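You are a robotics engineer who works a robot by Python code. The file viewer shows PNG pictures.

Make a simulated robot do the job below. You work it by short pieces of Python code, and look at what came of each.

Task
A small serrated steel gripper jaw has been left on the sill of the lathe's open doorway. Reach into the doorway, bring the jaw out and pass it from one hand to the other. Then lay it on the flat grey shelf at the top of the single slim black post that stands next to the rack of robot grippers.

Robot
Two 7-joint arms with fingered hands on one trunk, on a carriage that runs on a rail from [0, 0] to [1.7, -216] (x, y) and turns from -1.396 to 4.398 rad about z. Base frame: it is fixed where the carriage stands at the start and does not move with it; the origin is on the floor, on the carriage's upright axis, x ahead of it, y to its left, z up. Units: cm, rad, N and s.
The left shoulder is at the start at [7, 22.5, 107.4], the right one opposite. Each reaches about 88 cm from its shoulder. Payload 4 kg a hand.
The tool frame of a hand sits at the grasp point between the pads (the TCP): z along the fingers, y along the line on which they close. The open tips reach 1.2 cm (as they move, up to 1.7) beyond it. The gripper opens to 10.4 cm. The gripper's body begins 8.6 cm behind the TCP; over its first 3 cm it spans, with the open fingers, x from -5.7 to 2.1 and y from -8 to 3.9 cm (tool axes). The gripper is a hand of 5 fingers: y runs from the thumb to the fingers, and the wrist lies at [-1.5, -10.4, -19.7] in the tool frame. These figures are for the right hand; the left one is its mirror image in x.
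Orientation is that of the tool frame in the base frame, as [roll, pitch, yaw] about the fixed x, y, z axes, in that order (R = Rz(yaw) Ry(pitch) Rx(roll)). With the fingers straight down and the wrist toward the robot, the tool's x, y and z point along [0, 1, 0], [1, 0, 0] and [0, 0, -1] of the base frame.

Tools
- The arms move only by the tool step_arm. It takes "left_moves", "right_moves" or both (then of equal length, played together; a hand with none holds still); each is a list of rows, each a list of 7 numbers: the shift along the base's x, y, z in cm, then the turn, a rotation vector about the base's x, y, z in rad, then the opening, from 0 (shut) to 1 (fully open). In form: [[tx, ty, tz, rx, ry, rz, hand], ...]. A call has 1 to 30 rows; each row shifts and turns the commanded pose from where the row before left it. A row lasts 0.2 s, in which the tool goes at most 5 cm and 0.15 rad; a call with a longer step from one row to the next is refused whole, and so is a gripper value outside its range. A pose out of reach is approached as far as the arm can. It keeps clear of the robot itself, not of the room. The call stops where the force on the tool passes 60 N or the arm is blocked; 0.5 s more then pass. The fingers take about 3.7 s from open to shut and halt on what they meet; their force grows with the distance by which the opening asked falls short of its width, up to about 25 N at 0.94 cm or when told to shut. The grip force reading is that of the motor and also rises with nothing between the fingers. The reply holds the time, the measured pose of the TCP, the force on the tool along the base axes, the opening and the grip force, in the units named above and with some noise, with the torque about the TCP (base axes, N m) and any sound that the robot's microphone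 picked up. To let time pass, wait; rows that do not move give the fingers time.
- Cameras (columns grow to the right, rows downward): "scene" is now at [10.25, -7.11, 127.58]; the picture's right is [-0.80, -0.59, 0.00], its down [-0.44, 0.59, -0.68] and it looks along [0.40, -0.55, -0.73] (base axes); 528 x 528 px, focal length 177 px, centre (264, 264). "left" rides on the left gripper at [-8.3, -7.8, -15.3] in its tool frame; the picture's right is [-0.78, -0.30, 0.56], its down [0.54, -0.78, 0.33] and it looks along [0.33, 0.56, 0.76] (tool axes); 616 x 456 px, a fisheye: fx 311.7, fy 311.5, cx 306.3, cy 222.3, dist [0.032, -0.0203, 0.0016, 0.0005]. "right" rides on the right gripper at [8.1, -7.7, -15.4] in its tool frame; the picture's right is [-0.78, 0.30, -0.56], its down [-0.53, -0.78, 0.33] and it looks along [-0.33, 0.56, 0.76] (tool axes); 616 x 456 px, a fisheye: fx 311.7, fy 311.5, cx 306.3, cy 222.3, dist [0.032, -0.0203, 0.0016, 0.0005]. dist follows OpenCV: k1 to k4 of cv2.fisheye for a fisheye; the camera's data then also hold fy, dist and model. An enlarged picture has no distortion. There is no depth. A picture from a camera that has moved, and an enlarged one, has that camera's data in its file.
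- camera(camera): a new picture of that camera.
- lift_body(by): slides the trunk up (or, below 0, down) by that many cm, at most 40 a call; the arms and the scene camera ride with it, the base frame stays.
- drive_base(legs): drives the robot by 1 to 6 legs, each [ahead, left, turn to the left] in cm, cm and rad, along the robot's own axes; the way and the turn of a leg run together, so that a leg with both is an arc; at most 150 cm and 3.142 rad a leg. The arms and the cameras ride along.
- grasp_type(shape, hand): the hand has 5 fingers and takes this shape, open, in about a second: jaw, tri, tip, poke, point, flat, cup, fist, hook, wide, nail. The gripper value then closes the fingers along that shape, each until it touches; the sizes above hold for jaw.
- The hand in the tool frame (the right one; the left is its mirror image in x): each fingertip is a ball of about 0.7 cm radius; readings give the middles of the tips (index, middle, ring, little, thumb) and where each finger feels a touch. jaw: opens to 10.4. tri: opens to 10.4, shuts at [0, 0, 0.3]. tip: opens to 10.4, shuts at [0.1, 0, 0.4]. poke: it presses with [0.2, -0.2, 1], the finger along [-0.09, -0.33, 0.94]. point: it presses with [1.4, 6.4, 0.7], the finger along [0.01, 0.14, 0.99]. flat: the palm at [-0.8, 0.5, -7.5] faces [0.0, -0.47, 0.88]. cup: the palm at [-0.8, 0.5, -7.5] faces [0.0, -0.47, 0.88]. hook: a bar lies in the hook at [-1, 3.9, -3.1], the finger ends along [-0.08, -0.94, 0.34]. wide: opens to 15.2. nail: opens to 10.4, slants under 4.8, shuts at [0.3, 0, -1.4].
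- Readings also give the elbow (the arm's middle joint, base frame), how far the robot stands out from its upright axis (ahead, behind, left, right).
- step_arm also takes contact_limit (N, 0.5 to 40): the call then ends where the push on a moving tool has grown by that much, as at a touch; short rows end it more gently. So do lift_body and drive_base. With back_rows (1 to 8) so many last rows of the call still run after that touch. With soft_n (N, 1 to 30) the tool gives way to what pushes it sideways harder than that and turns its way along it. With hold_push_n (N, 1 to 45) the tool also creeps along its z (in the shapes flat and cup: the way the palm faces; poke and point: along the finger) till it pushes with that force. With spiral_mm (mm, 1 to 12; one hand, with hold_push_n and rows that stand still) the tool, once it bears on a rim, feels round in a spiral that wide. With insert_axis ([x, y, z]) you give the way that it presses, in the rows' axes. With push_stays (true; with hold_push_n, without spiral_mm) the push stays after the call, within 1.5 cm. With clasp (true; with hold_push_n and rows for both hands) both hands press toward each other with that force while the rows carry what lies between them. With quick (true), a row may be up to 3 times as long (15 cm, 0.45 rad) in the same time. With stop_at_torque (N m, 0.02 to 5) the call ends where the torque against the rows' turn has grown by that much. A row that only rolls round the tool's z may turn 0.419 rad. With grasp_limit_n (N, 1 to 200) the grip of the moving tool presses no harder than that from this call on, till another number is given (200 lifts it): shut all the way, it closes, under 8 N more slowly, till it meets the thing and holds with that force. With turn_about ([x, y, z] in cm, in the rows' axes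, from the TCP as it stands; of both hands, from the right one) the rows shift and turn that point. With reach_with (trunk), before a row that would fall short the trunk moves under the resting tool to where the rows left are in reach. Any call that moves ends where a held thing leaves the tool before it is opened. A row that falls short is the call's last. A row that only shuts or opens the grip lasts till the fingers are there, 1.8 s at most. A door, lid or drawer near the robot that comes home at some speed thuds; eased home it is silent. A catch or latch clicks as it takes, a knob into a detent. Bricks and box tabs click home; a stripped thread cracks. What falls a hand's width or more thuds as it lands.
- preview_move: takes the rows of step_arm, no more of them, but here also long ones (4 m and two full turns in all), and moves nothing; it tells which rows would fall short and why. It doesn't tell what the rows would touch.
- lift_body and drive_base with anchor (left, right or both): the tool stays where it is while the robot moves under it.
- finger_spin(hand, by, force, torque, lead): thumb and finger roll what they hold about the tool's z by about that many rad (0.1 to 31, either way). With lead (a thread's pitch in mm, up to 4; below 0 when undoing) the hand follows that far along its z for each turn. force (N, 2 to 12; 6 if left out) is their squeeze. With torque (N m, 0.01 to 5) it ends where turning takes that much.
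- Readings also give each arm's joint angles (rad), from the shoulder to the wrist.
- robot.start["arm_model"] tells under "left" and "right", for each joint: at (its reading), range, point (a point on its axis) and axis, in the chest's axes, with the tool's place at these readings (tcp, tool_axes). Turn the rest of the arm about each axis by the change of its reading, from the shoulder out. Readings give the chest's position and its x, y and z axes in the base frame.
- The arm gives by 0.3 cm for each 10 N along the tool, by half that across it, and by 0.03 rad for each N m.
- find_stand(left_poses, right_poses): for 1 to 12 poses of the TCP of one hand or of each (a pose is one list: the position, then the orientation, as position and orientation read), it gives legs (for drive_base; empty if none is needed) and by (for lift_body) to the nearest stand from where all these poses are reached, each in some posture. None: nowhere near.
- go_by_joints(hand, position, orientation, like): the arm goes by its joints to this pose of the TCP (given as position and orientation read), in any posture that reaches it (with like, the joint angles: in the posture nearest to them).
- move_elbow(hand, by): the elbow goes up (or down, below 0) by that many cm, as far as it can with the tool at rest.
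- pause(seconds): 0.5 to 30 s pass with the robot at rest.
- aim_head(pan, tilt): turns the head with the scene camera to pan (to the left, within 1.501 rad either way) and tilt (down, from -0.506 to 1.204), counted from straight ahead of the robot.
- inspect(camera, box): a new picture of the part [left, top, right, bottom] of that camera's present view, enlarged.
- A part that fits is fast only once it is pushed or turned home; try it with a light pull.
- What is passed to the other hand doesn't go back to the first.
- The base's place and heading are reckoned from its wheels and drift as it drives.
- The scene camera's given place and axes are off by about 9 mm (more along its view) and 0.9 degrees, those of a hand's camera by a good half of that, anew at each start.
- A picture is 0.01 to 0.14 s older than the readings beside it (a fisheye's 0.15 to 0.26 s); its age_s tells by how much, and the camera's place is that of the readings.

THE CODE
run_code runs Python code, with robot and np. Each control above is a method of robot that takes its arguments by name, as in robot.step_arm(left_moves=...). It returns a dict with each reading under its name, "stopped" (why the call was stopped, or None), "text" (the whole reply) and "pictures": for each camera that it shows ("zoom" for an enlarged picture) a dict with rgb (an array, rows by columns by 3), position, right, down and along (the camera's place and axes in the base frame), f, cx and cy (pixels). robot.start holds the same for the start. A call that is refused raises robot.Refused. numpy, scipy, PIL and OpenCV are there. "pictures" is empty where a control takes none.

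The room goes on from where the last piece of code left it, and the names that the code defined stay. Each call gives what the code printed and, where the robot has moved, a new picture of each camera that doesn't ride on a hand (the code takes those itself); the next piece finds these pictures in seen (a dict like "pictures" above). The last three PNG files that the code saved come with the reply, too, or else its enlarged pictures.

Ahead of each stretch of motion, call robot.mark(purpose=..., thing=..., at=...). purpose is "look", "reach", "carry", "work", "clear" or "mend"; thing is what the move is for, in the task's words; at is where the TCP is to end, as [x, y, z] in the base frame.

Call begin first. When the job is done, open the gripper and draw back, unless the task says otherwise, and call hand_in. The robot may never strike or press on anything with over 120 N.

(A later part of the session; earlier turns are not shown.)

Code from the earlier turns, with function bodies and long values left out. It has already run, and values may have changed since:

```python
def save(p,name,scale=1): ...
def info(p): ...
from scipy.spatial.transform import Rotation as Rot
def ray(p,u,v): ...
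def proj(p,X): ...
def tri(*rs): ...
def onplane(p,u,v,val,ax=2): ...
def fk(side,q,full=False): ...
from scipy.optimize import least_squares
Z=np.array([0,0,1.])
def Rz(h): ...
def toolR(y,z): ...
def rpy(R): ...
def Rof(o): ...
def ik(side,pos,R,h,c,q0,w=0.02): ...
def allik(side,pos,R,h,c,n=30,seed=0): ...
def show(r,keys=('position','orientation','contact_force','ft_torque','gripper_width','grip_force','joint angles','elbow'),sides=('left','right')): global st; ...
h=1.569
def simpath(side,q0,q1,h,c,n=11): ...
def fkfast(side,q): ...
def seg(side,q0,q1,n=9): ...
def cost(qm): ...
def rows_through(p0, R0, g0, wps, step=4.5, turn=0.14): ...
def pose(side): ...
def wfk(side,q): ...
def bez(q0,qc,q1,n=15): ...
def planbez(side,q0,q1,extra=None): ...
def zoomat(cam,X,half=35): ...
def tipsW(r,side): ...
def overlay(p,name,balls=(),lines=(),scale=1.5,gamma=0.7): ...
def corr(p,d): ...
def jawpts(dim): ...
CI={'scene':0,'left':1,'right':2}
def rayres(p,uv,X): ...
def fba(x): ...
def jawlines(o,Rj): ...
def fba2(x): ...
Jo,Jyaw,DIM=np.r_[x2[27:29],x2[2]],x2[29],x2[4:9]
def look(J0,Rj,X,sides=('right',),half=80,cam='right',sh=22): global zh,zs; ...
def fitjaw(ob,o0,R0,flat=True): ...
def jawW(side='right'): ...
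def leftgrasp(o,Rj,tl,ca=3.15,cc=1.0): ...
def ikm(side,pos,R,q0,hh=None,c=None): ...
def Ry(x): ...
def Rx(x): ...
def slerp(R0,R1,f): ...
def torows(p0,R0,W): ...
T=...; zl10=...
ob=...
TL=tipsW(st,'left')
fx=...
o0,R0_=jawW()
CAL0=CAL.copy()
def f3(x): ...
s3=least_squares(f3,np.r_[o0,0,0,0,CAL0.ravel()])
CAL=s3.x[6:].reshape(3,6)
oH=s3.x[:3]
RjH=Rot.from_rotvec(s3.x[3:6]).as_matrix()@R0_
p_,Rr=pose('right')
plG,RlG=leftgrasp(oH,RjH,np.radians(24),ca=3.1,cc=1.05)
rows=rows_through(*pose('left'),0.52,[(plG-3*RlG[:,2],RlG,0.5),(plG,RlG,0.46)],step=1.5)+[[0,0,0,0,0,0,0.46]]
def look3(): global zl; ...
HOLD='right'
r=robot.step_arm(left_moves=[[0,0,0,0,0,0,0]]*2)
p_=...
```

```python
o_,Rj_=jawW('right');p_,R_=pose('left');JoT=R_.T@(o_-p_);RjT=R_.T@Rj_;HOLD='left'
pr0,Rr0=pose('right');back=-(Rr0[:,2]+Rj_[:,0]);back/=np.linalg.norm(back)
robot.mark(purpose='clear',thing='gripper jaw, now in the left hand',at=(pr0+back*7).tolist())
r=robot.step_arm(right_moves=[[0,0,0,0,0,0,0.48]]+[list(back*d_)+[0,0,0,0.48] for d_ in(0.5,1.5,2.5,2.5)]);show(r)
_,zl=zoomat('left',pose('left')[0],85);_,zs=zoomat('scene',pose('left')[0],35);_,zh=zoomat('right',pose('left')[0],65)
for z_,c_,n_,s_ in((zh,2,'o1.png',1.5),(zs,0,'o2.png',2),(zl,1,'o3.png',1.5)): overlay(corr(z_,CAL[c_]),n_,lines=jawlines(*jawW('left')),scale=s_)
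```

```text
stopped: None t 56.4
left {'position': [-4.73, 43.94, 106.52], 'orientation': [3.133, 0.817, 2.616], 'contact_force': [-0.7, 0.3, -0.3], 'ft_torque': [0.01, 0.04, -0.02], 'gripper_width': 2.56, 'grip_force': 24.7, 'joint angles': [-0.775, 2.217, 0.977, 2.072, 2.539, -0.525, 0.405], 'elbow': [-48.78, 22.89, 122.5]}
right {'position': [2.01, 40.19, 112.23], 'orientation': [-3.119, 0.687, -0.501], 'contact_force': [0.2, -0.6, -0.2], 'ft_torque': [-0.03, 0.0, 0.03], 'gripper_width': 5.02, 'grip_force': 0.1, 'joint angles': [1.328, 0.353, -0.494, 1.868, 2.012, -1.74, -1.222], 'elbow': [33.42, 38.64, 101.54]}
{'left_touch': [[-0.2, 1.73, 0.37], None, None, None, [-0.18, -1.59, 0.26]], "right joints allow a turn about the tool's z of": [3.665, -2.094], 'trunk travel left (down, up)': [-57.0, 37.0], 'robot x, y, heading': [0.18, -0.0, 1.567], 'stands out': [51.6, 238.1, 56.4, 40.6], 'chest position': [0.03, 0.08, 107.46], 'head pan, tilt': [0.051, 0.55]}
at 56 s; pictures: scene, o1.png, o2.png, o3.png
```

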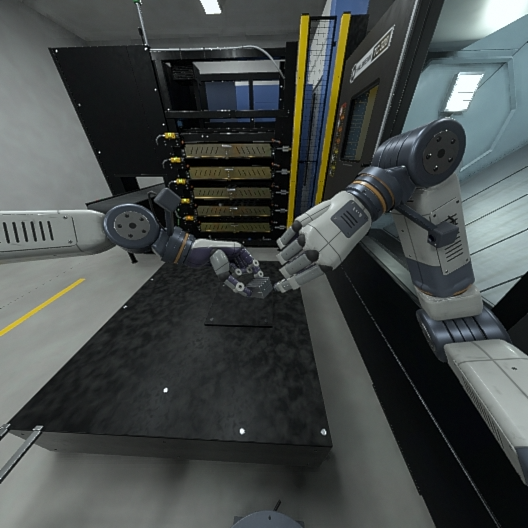

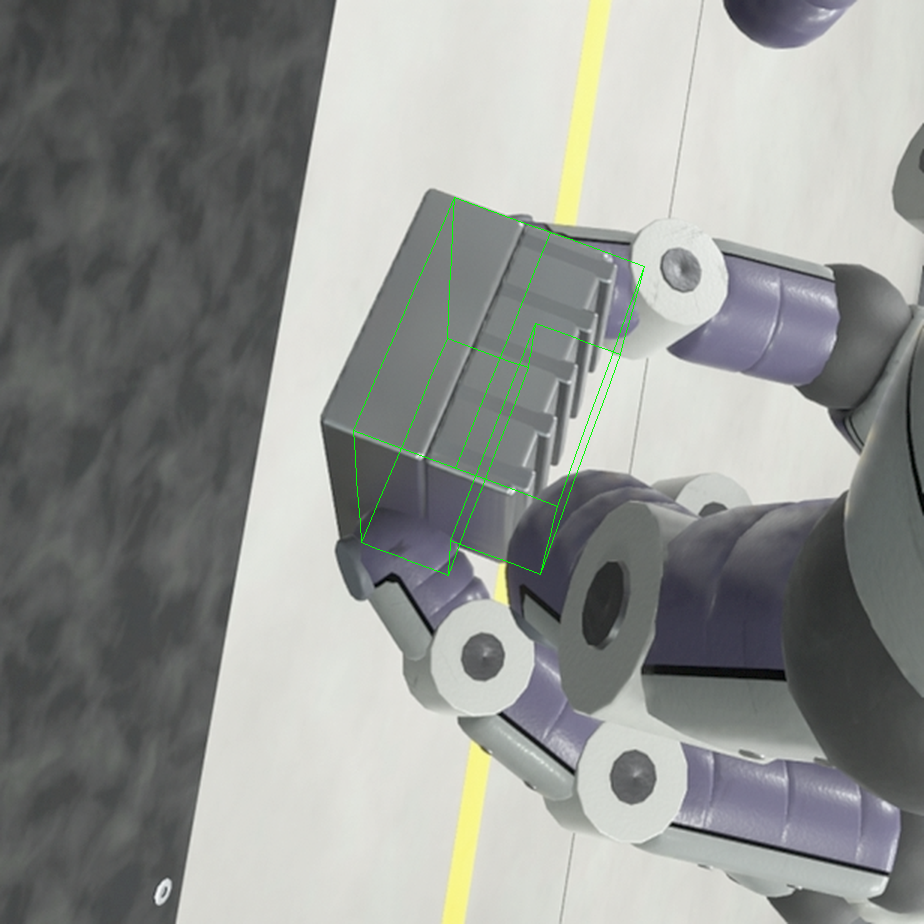

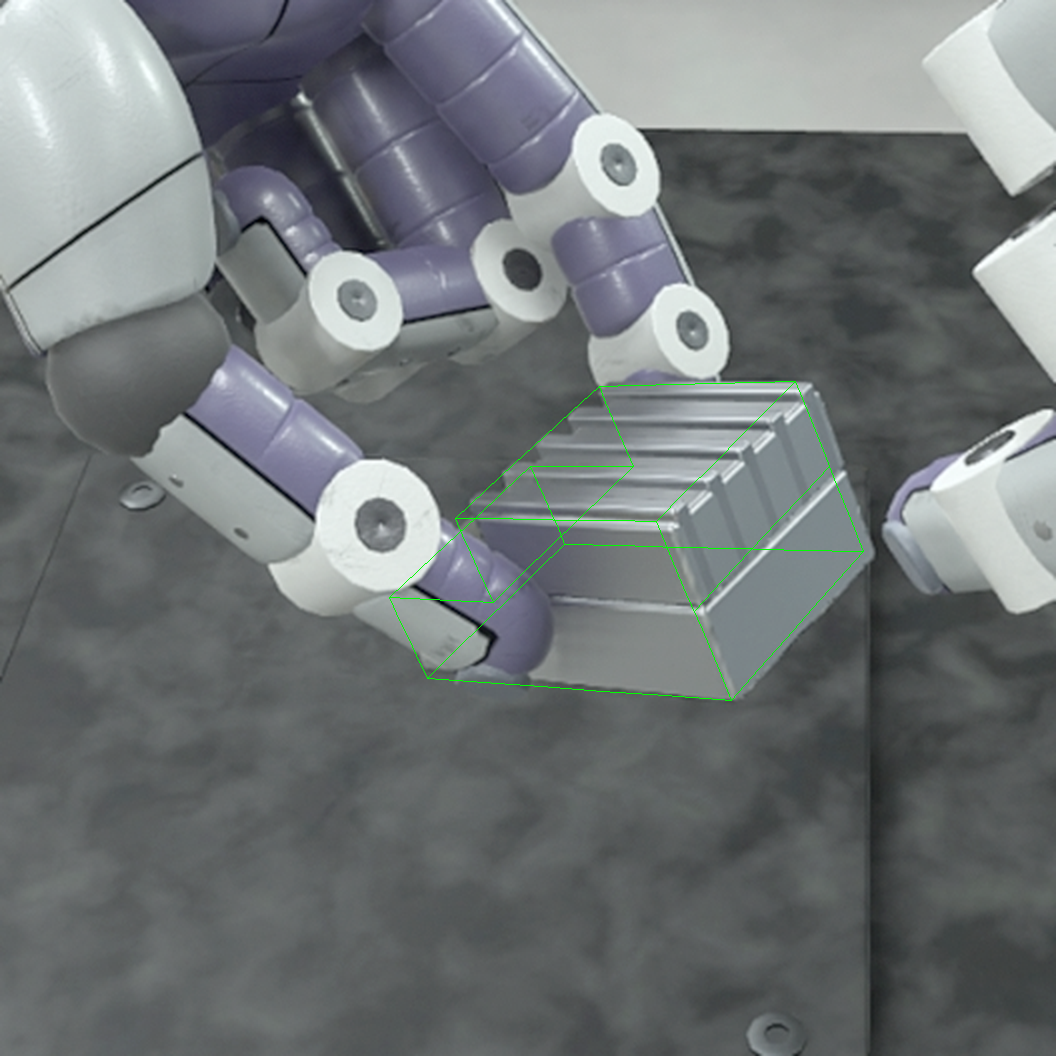

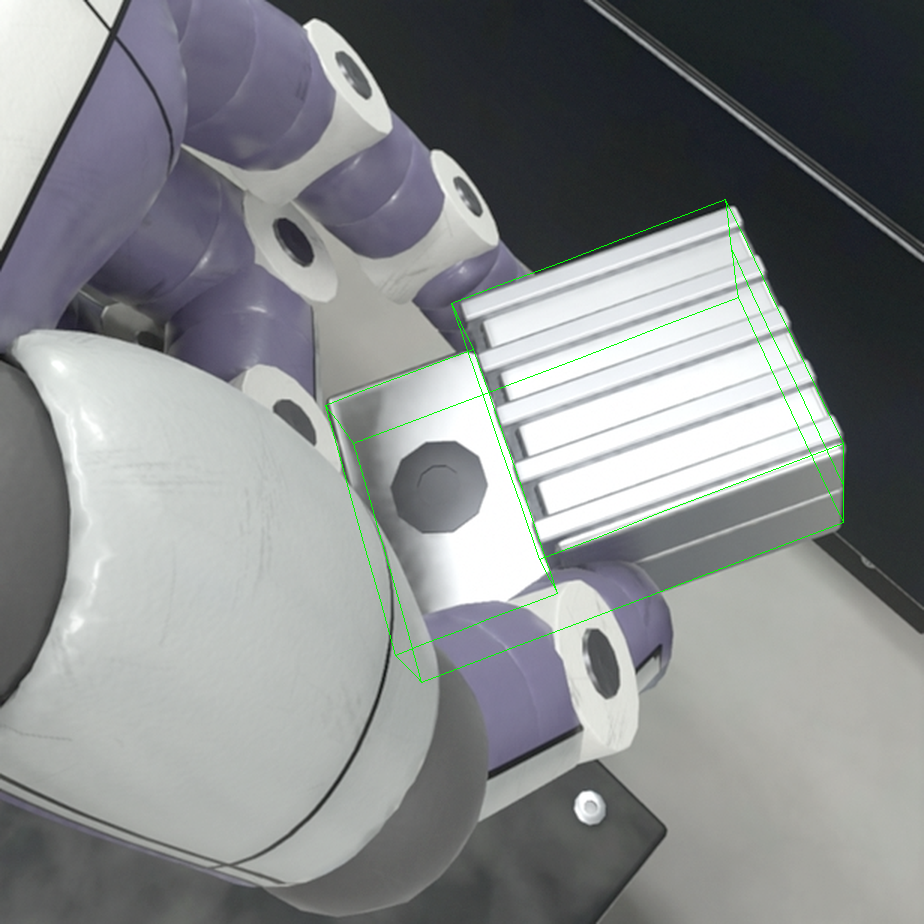

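```python
ob=[('right',zh,1.5,dict(A=(319,421),B=(430,187),C=(421,457),D=(523,222),E=(616,262),K=(530,492))),
('scene',zs,2,dict(B=(734,701),A=(875,554),D=(702,610),C=(846,474),K=(810,383),E=(671,514),G=(600,387))),
('left',zl,1.5,dict(H=(328,400),G=(457,304),F=(545,553),K=(737,205),E=(843,440),B=(843,527)))]
o_,Rj_=fitjaw(ob,*jawW('left'),flat=False);print(o_,np.degrees(rpy(Rj_)),(tipsW(st,'left')[[0,4]]-o_)@Rj_)
pl0,Rl0=pose('left');JoT=Rl0.T@(o_-pl0);RjT=Rl0.T@Rj_
pr0,Rr0=pose('right')
pl1=Rz(h)@np.array([47,34,0])+[0,0,137];Rl1=Rz(h+np.radians(70))@RjT.T
pr1=Rz(h)@np.array([38,-16,0])+[0,0,96];Rr1=Rz(-0.9)@Rof([0,0,0])@Rot.from_rotvec(-0.35*Rr0[:,1]).as_matrix()@Rr0
def prof(n,k=3.):
    v=np.minimum(1,np.minimum(np.arange(1,n+1),np.arange(n,0,-1))/k);return np.cumsum(v)/v.sum()
S=prof(15)
WLs=[(pl0+(pl1-pl0)*s_,slerp(Rl0,Rl1,s_),0) for s_ in S];WRs=[(pr0+(pr1-pr0)*s_,slerp(Rr0,Rr1,s_),0.48) for s_ in S]
q1,q2=np.array(st['right_joint angles']),np.array(st['left_joint angles'])
for i in range(len(S)):
    A1=ikm('right',*WRs[i][:2],q1);A2=ikm('left',*WLs[i][:2],q2);q1,q2=A1[0],A2[0]
    if i%2==0: print(np.round(WRs[i][0]),np.round(q1,1),round(A1[1],1),np.round(A1[3]),'|',np.round(WLs[i][0]),np.round(q2,1),round(A2[1],1),np.round(A2[3]))
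rr,rl=torows(pr0,Rr0,WRs),torows(pl0,Rl0,WLs)
print(robot.preview_move(right_moves=rr,left_moves=rl)['text'])
for H_ in(3.0,3.3):
  for cz in(107.4,122):
    for zt in (137,123):
        A2=ikm('left',np.array([-47,-52,zt]),Rz(np.radians(255))@RjT.T,q2,H_,np.array([0,0,cz]));print(H_,cz,zt,np.round(A2[0],2),round(A2[1],1),np.round(A2[3]))
```

```text
rms 0.077883527051822
[ -1.638  42.178 106.269] [  0.243  20.692 150.183] [[ 2.833 -2.237  1.302]
 [ 2.936  2.063  1.232]]
[  2.  40. 112.] [ 1.3  0.4 -0.5  1.9  2.  -1.7 -1.2] 0.0 [ 35.  38. 101.] | [ -5.  44. 107.] [-0.8  2.2  1.   2.1  2.5 -0.6  0.4] 0.0 [-49.  22. 122.]
[  4.  40. 110.] [ 1.2  0.5 -0.5  2.   1.9 -1.6 -1.2] 0.0 [37. 36. 99.] | [ -9.  44. 111.] [-0.6  2.1  1.   2.   2.5 -0.7  0.4] 0.0 [-50.  20. 123.]
[  6.  40. 107.] [ 1.1  0.6 -0.4  2.2  1.9 -1.6 -1.1] 0.0 [41. 34. 97.] | [-14.  45. 116.] [-0.5  2.1  1.   1.9  2.5 -0.9  0.4] 0.0 [-51.  18. 123.]
[  8.  39. 105.] [ 1.   0.7 -0.3  2.3  1.8 -1.5 -1.1] 0.0 [44. 30. 94.] | [-18.  45. 121.] [-0.5  2.1  1.   1.7  2.6 -1.1  0.4] 0.0 [-51.  17. 124.]
[ 11.  39. 102.] [ 0.8  0.8 -0.2  2.5  1.7 -1.4 -1.1] 0.0 [46. 25. 92.] | [-23.  46. 125.] [-0.4  2.1  1.   1.5  2.6 -1.3  0.3] 0.0 [-50.  16. 125.]
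[ 13.  38. 100.] [ 0.8  1.3 -0.5  2.5  1.7 -0.9 -1.1] 1.5 [ 55.  16. 101.] | [-27.  46. 130.] [-0.4  2.2  1.   1.3  2.5 -1.5  0.3] 0.0 [-49.  16. 127.]
[15. 38. 97.] [ 1.3  1.5 -1.2  2.5  1.8 -0.6 -1.3] 3.6 [ 56.  11. 107.] | [-32.  47. 135.] [-0.5  2.3  1.2  1.   2.4 -1.7  0.2] 0.0 [-47.  19. 128.]
[16. 38. 96.] [ 1.3  1.6 -1.3  2.5  1.8 -0.5 -1.4] 4.4 [ 57.   8. 108.] | [-34.  47. 137.] [-0.4  2.4  1.1  0.8  2.5 -1.8  0.1] 0.0 [-45.  19. 130.]
right hand would fall short: row 10, 11, 12, 13, 14, 15 (row 10: joint 4 at its end (1 is at the shoulder); short by 0.5 cm and 0.017 rad; the last pose is in reach with the trunk moved by -20.0 cm; with reach_with the robot looks for a place from which the rows are in reach)
left fingertips at the last pose, as now bent (base frame): [[-32.8, 48.9, 136.7], [-37.2, 47.8, 141.9], [-38.9, 48.2, 141.7], [-40.2, 48.6, 141.6], [-34.4, 44.9, 136.8]]
right fingertips at the last pose, as now bent (base frame): [[12.7, 37.9, 95.7], [16.8, 34.5, 99.1], [17.1, 34.7, 100.9], [17.2, 34.7, 102.3], [19.2, 38.8, 95.9]]
3.0 107.4 137 [-0.31  2.38  0.26  0.19  2.86 -2.01 -0.4 ] 2.9 [-23. -43. 131.]
3.0 107.4 123 [ 0.05  2.05  0.24  0.88  2.53 -1.72 -0.3 ] 0.0 [-15. -51. 124.]
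3.0 122 137 [ 0.07  2.02  0.27  0.9   2.48 -1.72 -0.28] 0.0 [-15. -51. 137.]
3.0 122 123 [-0.68  1.5   1.37  1.29  1.96 -1.73 -0.13] 0.0 [-15. -55. 121.]
3.3 107.4 137 [-0.69  2.56  1.31  0.12  2.27 -1.93 -0.34] 4.2 [-20. -43. 130.]
3.3 107.4 123 [-0.71  2.27  1.03  0.67  2.51 -1.71 -0.32] 0.0 [-15. -50. 124.]
3.3 122 137 [-0.73  2.24  1.09  0.71  2.46 -1.7  -0.3 ] 0.0 [-15. -51. 138.]
3.3 122 123 [-0.78  1.98  0.97  1.15  2.43 -1.39 -0.32] 0.0 [-10. -55. 132.]
at 56 s; pictures: scene
```

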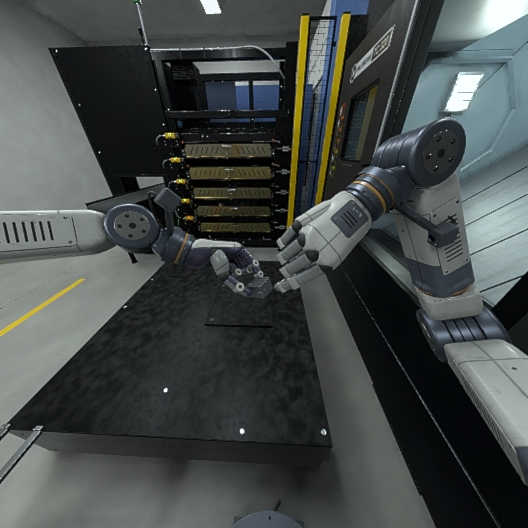

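```python
pl1=Rz(h)@np.array([44,31,0])+[0,0,130];Rl1=Rz(h+np.radians(70))@RjT.T
WLs=[(pl0+(pl1-pl0)*s_,slerp(Rl0,Rl1,s_),0) for s_ in prof(12)]
rl=torows(pl0,Rl0,WLs);print(robot.preview_move(left_moves=rl)['text'])
robot.mark(purpose='carry',thing='gripper jaw to the grey shelf on the slim black post',at=[-47,-52,123])
r=robot.step_arm(left_moves=rl);show(r,sides=['left'])
if r['stopped'] is None and r['left_elbow'][2]>125.5:
    r=robot.drive_base(legs=[[0,0,0.6]]);show(r,sides=['left'])
    r=robot.aim_head(pan=1.5,tilt=0.4)
    S11=robot.camera(camera='scene')['pictures']['scene'];save(S11,'s11.png',2)
```

```text
every row is in reach
left fingertips at the last pose, as now bent (base frame): [[-29.8, 45.9, 129.8], [-34.2, 44.8, 134.9], [-35.9, 45.2, 134.8], [-37.1, 45.6, 134.7], [-31.3, 41.9, 129.8]]
stopped: None t 59.3
left {'position': [-30.88, 43.88, 130.15], 'orientation': [3.128, 0.458, 2.786], 'contact_force': [0.6, 0.6, -2.0], 'ft_torque': [0.02, 0.04, 0.0], 'gripper_width': 2.56, 'grip_force': 24.6, 'joint angles': [-0.284, 2.147, 0.986, 1.337, 2.47, -1.543, 0.255], 'elbow': [-50.04, 13.75, 126.43]}
{'left_touch': [[-0.16, 1.78, 0.4], None, None, None, [-0.21, -1.56, 0.3]], "left joints allow a turn about the tool's z of": [1.396, -1.396], 'trunk travel left (down, up)': [-57.0, 37.0], 'robot x, y, heading': [0.18, -0.0, 1.567], 'stands out': [49.8, 238.1, 57.4, 40.6], 'chest position': [0.03, 0.07, 107.46], 'head pan, tilt': [0.051, 0.55]}
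stopped: None t 61.5
left {'position': [-50.29, 19.0, 130.1], 'orientation': [3.129, 0.458, -2.901], 'contact_force': [-0.1, 0.5, -2.9], 'ft_torque': [-0.02, 0.0, 0.01], 'gripper_width': 2.56, 'grip_force': 25.1, 'joint angles': [-0.283, 2.145, 0.986, 1.339, 2.468, -1.541, 0.257], 'elbow': [-49.35, -16.85, 126.27]}
{'left_touch': [[-0.17, 1.85, 0.38], None, None, None, [-0.15, -1.61, 0.33]], 'trunk travel left (down, up)': [-57.0, 37.0], 'robot x, y, heading': [0.15, 0.17, 2.17], 'stands out': [49.8, 205.1, 142.5, 40.6], 'chest position': [0.05, 0.1, 107.46], 'head pan, tilt': [0.051, 0.55]}
at 63 s; pictures: scene, s11.png
```

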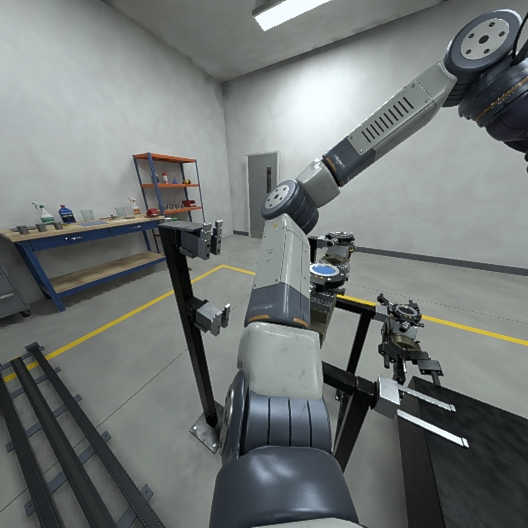

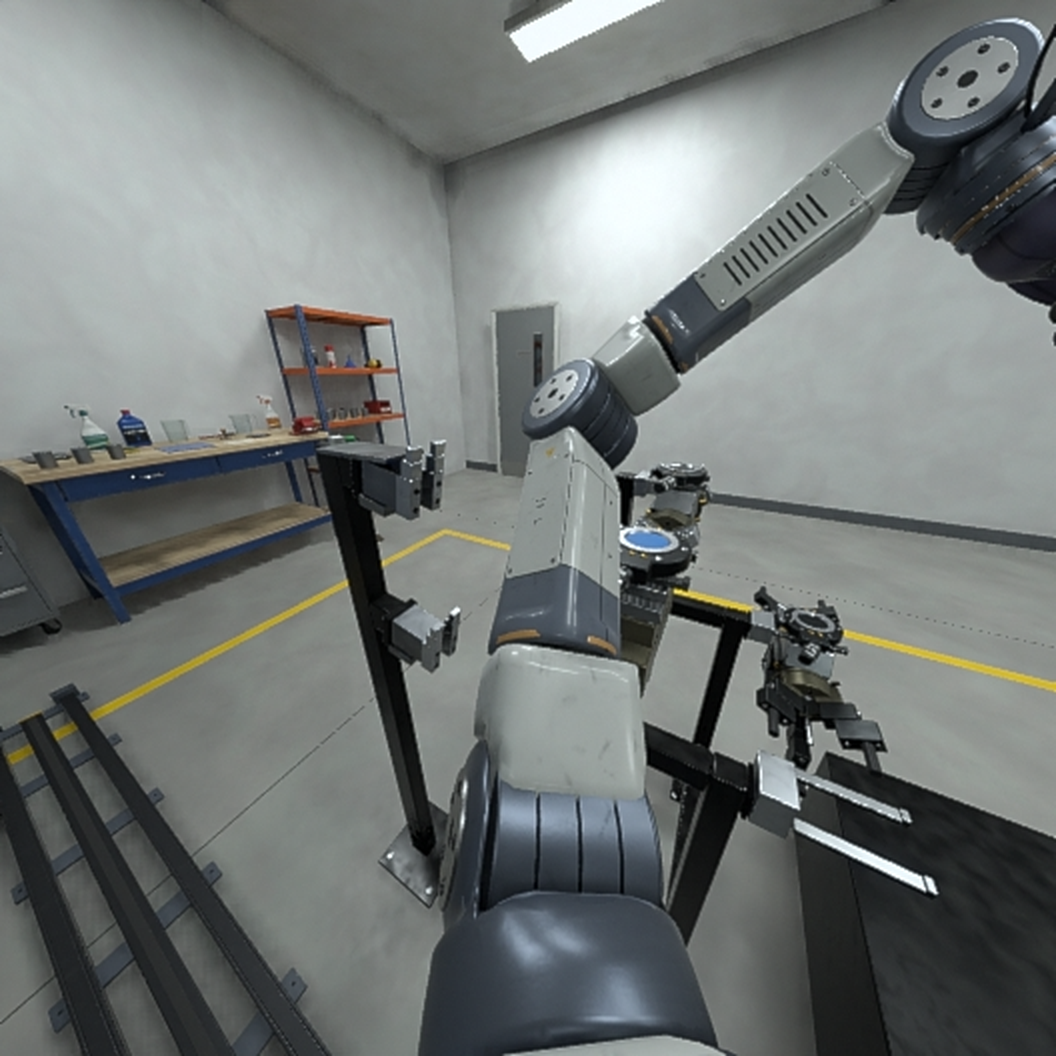

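```python
zs11=robot.inspect(camera='scene',box=[150,195,230,275])['pictures']['zoom'];overlay(zs11,'o1.png',scale=2)
r=robot.lift_body(by=15);show(r)
S12,zs12=zoomat('scene',[-47,-50,120],42);overlay(zs12,'o2.png',scale=2)
```

```text
stopped: None t 65.9
left {'position': [-50.3, 19.1, 145.04], 'orientation': [3.129, 0.458, -2.901], 'contact_force': [-0.3, -0.5, -3.8], 'ft_torque': [-0.01, 0.03, -0.02], 'gripper_width': 2.54, 'grip_force': 25.4, 'joint angles': [-0.281, 2.147, 0.981, 1.339, 2.471, -1.541, 0.253], 'elbow': [-48.88, -16.97, 141.39]}
right {'position': [-20.87, 34.49, 127.22], 'orientation': [-3.119, 0.688, 0.096], 'contact_force': [0.6, 0.1, -0.2], 'ft_torque': [0.01, 0.01, 0.0], 'gripper_width': 5.02, 'grip_force': 0.0, 'joint angles': [1.33, 0.353, -0.494, 1.868, 2.012, -1.74, -1.222], 'elbow': [6.14, 50.99, 116.52]}
{'left_touch': [[-0.14, 1.78, 0.44], None, None, None, [-0.13, -1.58, 0.24]], 'trunk travel left (down, up)': [-72.0, 22.0], 'robot x, y, heading': [0.15, 0.17, 2.172], 'stands out': [49.9, 205.0, 142.6, 40.6], 'chest position': [-0.12, 0.03, 122.36], 'head pan, tilt': [1.497, 0.401]}
at 66 s; pictures: scene, o1.png, o2.png
```

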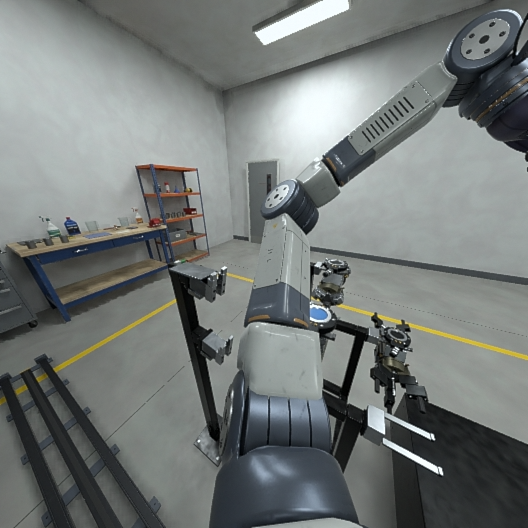

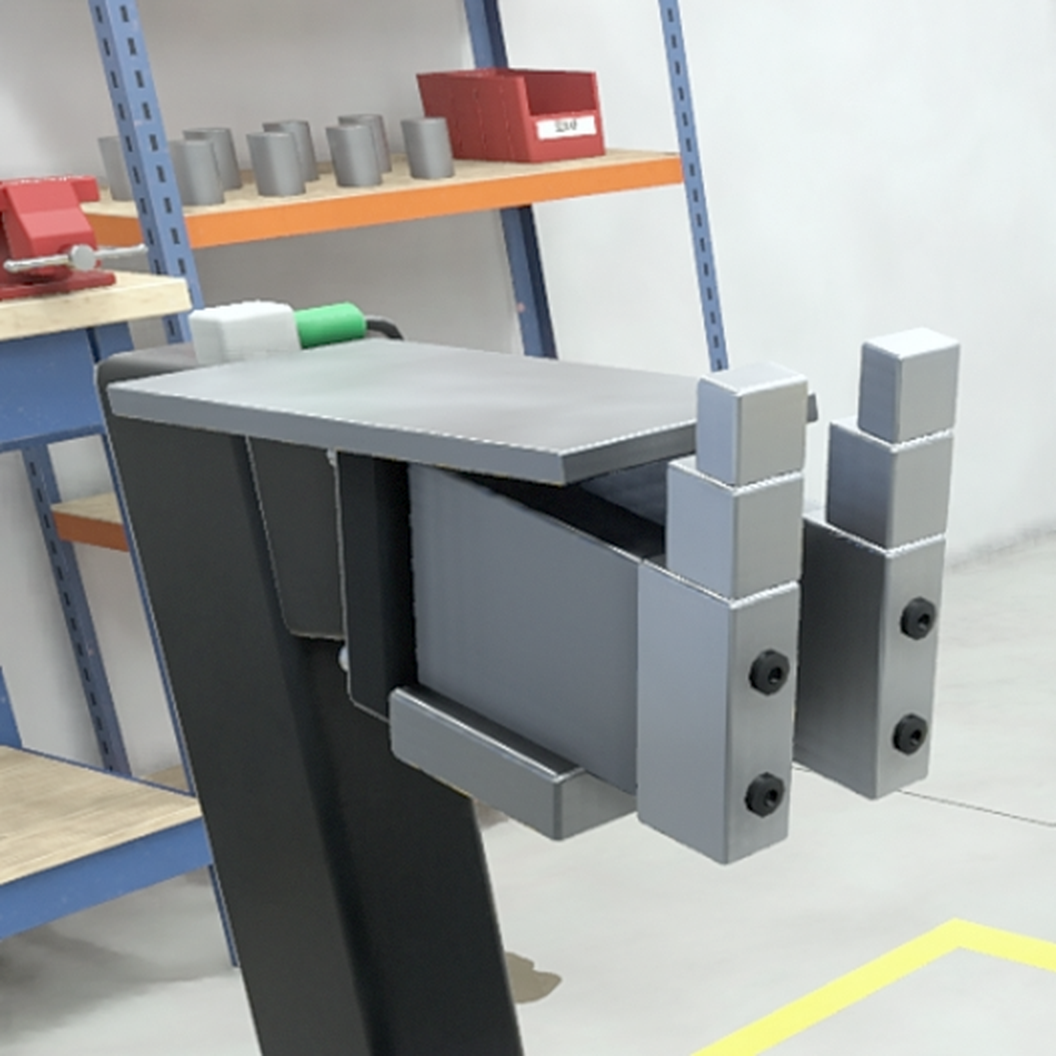

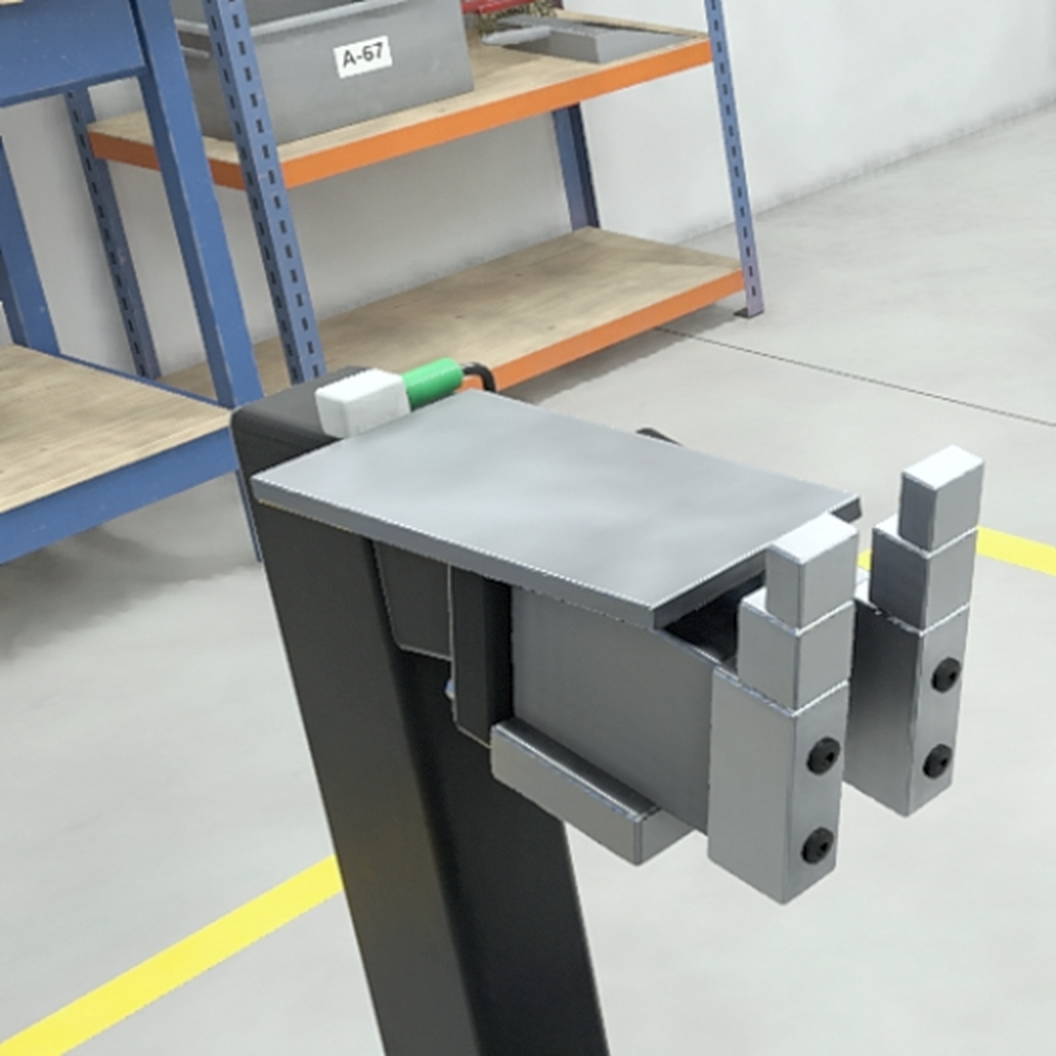

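```python
pa,pb=corr(zs11,CAL[0]),corr(zs12,CAL[0])
SH={}
for k,(u1,u2) in dict(c1=((106,388),(251,479)),c2=((561,454),(652,608)),c3=((815,392),(858,496)),c4=((377,337),(472,390)),f1=((740,393),(802,567)),f2=((899,357),(936,490)),box=((222,319),(343,408))).items():
    SH[k],e=tri(ray(pa,u1[0]/2,u1[1]/2),ray(pb,u2[0]/2,u2[1]/2));print(k,SH[k],e)
SC=np.mean([SH[k] for k in('c1','c2','c3','c4')],axis=0);d_=(SH['c1']+SH['c4']-SH['c2']-SH['c3'])/2;print(SC,np.linalg.norm(d_),np.linalg.norm(SH['c1']-SH['c4']),np.degrees(np.arctan2(d_[1],d_[0]))+360)
q2=np.array(st['left_joint angles'])
for H_ in(3.1,3.3,3.5):
  for yaw in (250,275):
    for zt in (8,1.5):
        A2=ikm('left',SC+zt*Z,Rz(np.radians(yaw))@RjT.T,q2,H_,np.array([0,0,122.4]));print(H_,yaw,zt,np.round(A2[0],2),round(A2[1],1),round(A2[2],2),np.round(A2[3]))
print('rack top',tri(ray(corr(S11,CAL[0]),323.5,269),ray(corr(S12,CAL[0]),318,313)))
```

```text
c1 [-43.268 -56.864 121.038] [0.05, 0.05]
c2 [-43.376 -41.689 121.071] [0.06, 0.06]
c3 [-50.279 -41.682 121.039] [0.07, 0.07]
c4 [-50.071 -56.533 121.106] [0.08, 0.08]
f1 [-44.982 -38.184 122.307] [0.08, 0.08]
f2 [-49.777 -38.463 122.168] [0.02, 0.02]
box [-45.933 -56.224 122.221] [0.11, 0.11]
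[-46.749 -49.192 121.064] 15.014027124107436 6.810850105208531 270.6019316608829
3.1 250 8 [-0.36  1.78  0.86  1.21  2.25 -1.64 -0.19] 0.0 0.37 [-13. -55. 130.]
3.1 250 1.5 [-0.39  1.64  0.84  1.34  2.18 -1.56 -0.2 ] 0.0 0.45 [-12. -56. 126.]
3.1 275 8 [-0.25  1.61  0.97  1.5   1.87 -1.56  0.34] 0.0 0.45 [-11. -56. 125.]
3.1 275 1.5 [-0.37  1.47  1.02  1.62  1.8  -1.49  0.33] 0.0 0.51 [-10. -56. 120.]
3.3 250 8 [-0.7   2.08  0.94  1.09  2.52 -1.49 -0.33] 0.0 0.34 [-11. -54. 135.]
3.3 250 1.5 [-0.74  1.99  0.89  1.23  2.5  -1.36 -0.37] 0.0 0.37 [-10. -55. 133.]
3.3 275 8 [-0.45  1.95  0.81  1.41  2.22 -1.23  0.2 ] 0.0 0.62 [ -6. -55. 134.]
3.3 275 1.5 [-0.49  1.85  0.76  1.53  2.15 -1.12  0.2 ] 0.0 0.66 [ -4. -56. 131.]
3.5 250 8 [-0.96  2.39  1.14  0.87  2.6  -1.5  -0.41] 0.0 0.18 [-11. -52. 137.]
3.5 250 1.5 [-0.99  2.31  1.04  1.04  2.64 -1.34 -0.47] 0.0 0.16 [-10. -53. 135.]
3.5 275 8 [-0.73  2.25  0.93  1.26  2.44 -1.12  0.07] 0.0 0.32 [ -5. -53. 138.]
3.5 275 1.5 [-0.76  2.19  0.85  1.39  2.43 -0.97  0.04] 0.0 0.38 [ -4. -54. 137.]
rack top (array([-58.494,  -9.9  , 110.361]), [0.1, 0.1])
at 66 s; pictures: none, as the robot has not moved
```

```python
RjP=Rz(np.radians(270));RlP=RjP@RjT.T
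oP=SC-2.7*RjP[:,0];plP=oP-RlP@JoT;print(plP)
robot.mark(purpose='carry',thing='gripper jaw to the grey shelf on the slim black post',at=plP.tolist())
r=robot.drive_base(legs=[[0,0,1.03]]);show(r)
if r['stopped'] is None:
    r=robot.aim_head(pan=0.7,tilt=0.45);st=r
    pl0,Rl0=pose('left');pl1=plP+4*Z
    WLs=[]
    for s_ in prof(10):
        p=pl0+(pl1-pl0)*np.array([1-(1-s_)**1.4,1-(1-s_)**1.4,s_]);WLs.append((p,slerp(Rl0,RlP,s_),0))
    rl=torows(pl0,Rl0,WLs)+[[0]*7];pv=robot.preview_move(left_moves=rl)['text'];print(pv)
    if pv.startswith('every'):
        r=robot.step_arm(left_moves=rl);show(r,sides=['left'])
        def lookshelf(half=120):
            global zl,zs
            SL=[(SH[i],SH[j]) for i,j in(('c1','c2'),('c2','c3'),('c3','c4'),('c4','c1'))]
            _,zl=zoomat('left',SC,half);_,zs=zoomat('scene',SC+2*Z,28)
            overlay(corr(zl,CAL[1]),'o1.png',lines=jawlines(*jawW('left'))+SL,gamma=1);overlay(corr(zs,CAL[0]),'o2.png',lines=jawlines(*jawW('left'))+SL,scale=2,gamma=1)
        lookshelf()
```

```text
[-46.734 -49.733 122.556]
stopped: None t 69.0
left {'position': [-41.99, -33.73, 145.09], 'orientation': [3.128, 0.458, -1.864], 'contact_force': [0.1, 0.2, -2.9], 'ft_torque': [-0.02, 0.0, -0.03], 'gripper_width': 2.54, 'grip_force': 24.5, 'joint angles': [-0.281, 2.149, 0.981, 1.337, 2.471, -1.541, 0.253], 'elbow': [-10.37, -50.77, 141.31]}
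right {'position': [-40.22, -0.52, 127.21], 'orientation': [-3.12, 0.689, 1.132], 'contact_force': [-0.2, -0.2, -0.2], 'ft_torque': [-0.02, -0.01, 0.01], 'gripper_width': 5.02, 'grip_force': 0.0, 'joint angles': [1.33, 0.353, -0.494, 1.868, 2.012, -1.74, -1.22], 'elbow': [-40.65, 31.18, 116.82]}
{'left_touch': [[-0.2, 1.78, 0.37], None, None, None, [-0.2, -1.58, 0.24]], 'trunk travel left (down, up)': [-71.9, 22.1], 'robot x, y, heading': [0.05, -0.21, -3.079], 'stands out': [49.9, 22.8, 238.4, 40.6], 'chest position': [-0.12, 0.02, 122.37], 'head pan, tilt': [1.497, 0.401]}
every row is in reach
left fingertips at the last pose, as now bent (base frame): [[-48.8, -49.5, 126.3], [-46.3, -53.2, 131.4], [-46.1, -55.0, 131.3], [-46.0, -56.2, 131.2], [-44.5, -49.5, 126.3]]
stopped: None t 73.1
left {'position': [-46.68, -49.85, 126.48], 'orientation': [3.128, 0.458, -1.573], 'contact_force': [0.4, 0.1, -2.8], 'ft_torque': [-0.07, 0.0, -0.02], 'gripper_width': 2.54, 'grip_force': 24.5, 'joint angles': [-0.326, 1.761, 0.764, 1.443, 2.117, -1.342, 0.147], 'elbow': [-7.13, -56.15, 129.41]}
{'left_touch': [[-0.17, 1.87, 0.45], None, None, None, [-0.21, -1.6, 0.31]], "left joints allow a turn about the tool's z of": [1.396, -2.269], 'trunk travel left (down, up)': [-71.9, 22.1], 'robot x, y, heading': [0.04, -0.21, -3.079], 'stands out': [54.3, 22.8, 238.4, 40.6], 'chest position': [-0.06, -0.02, 122.38], 'head pan, tilt': [0.7, 0.45]}
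at 73 s; pictures: scene, o1.png, o2.png
```

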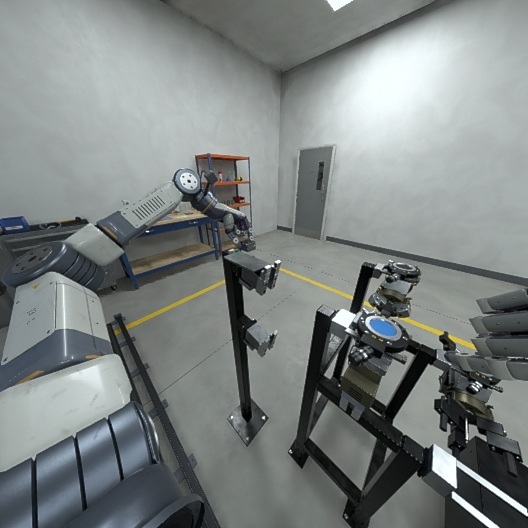

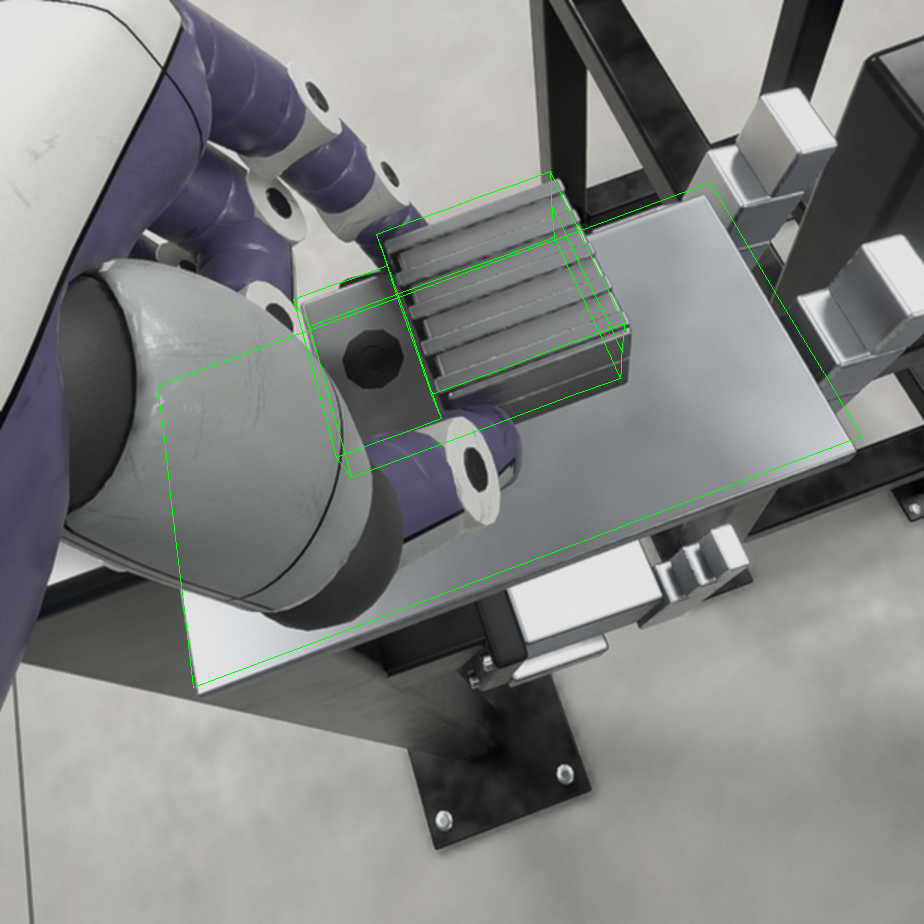

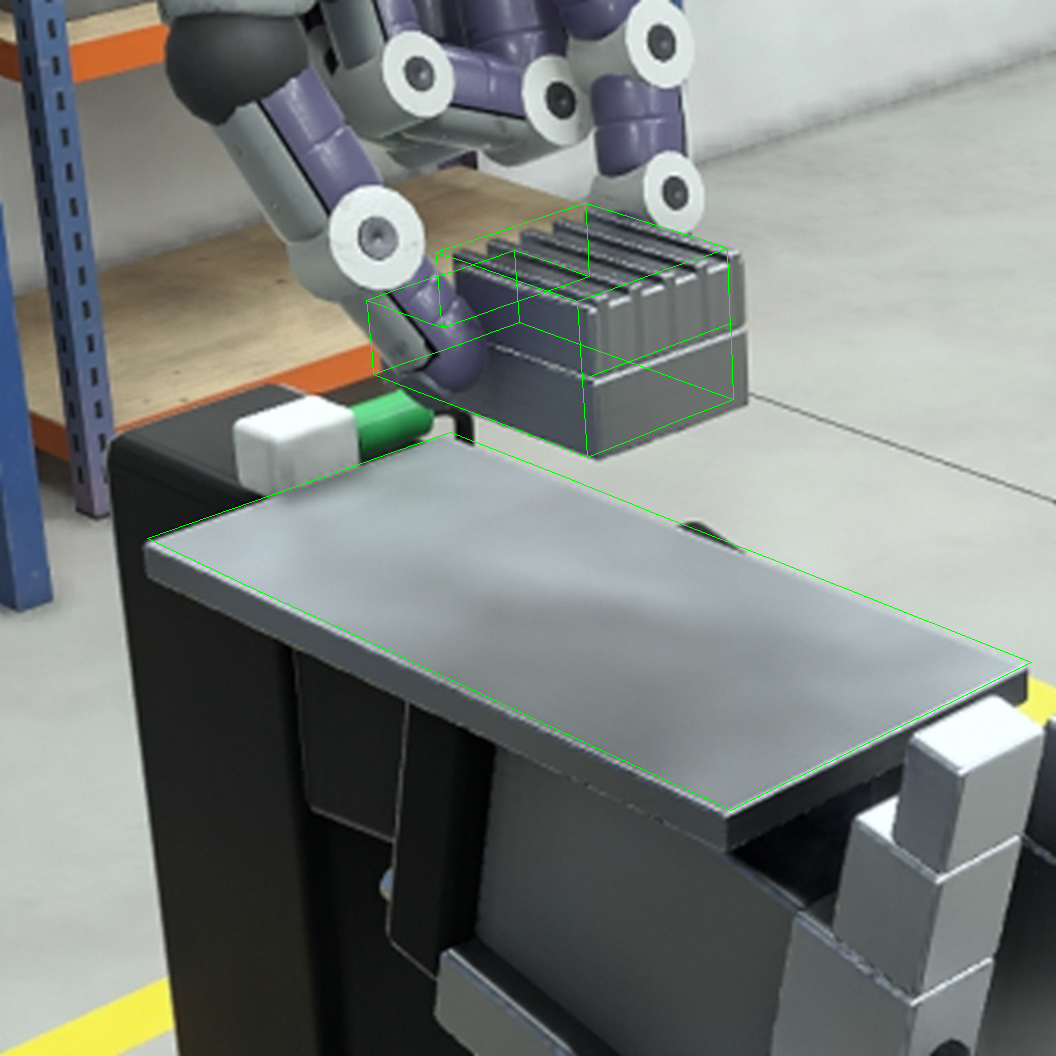

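```python
rows=[[0,0.15,-1.5,0,0,0,0],[0,0.15,-1.2,0,0,0,0],[0,0,-0.5,0,0,0,0]]+[[0,0,-0.2,0,0,0,0]]*8
r=robot.step_arm(left_moves=rows,contact_limit=2.5);show(r,sides=['left']);print(r['text'][:300])
lookshelf()
```

```text
stopped: stopped in row 9 (left hand): the force on the tool changed by as much as was asked; the commanded pose now lies on the row's line, as far along as the tool got t 76.0
left {'position': [-46.7, -49.59, 122.53], 'orientation': [3.128, 0.458, -1.573], 'contact_force': [0.3, -0.7, -1.6], 'ft_torque': [-0.01, -0.01, 0.02], 'gripper_width': 2.54, 'grip_force': 24.8, 'joint angles': [-0.335, 1.689, 0.73, 1.518, 2.068, -1.286, 0.145], 'elbow': [-6.66, -56.58, 126.85]}
{'left_touch': [[-0.15, 1.8, 0.38], None, None, None, [-0.17, -1.61, 0.31]], "left joints allow a turn about the tool's z of": [1.571, -2.443], 'trunk travel left (down, up)': [-71.9, 22.1], 'robot x, y, heading': [0.04, -0.21, -3.079], 'stands out': [54.4, 22.8, 238.4, 40.6], 'chest position': [-0.05, -0.01, 122.38], 'head pan, tilt': [0.7, 0.45], 'stopped in row 9 (left hand)': "the force on the tool changed by as much as was asked; the commanded pose now lies on the row's line, as far along as the tool got"}
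time: 76.0
left_position: [-46.7, -49.59, 122.53]
left_orientation: [3.128, 0.458, -1.573]
left_contact_force: [0.3, -0.7, -1.6]
left_ft_torque: [-0.01, -0.01, 0.02]
left_gripper_width: 2.54
left_grip_force: 24.8
left_shape: tip
left_fingertips: [[-0.27, 2.25, 0.37], [0.89, -0.33, -5.89], [2.49, -0.
at 76 s; pictures: scene, o1.png, o2.png
```

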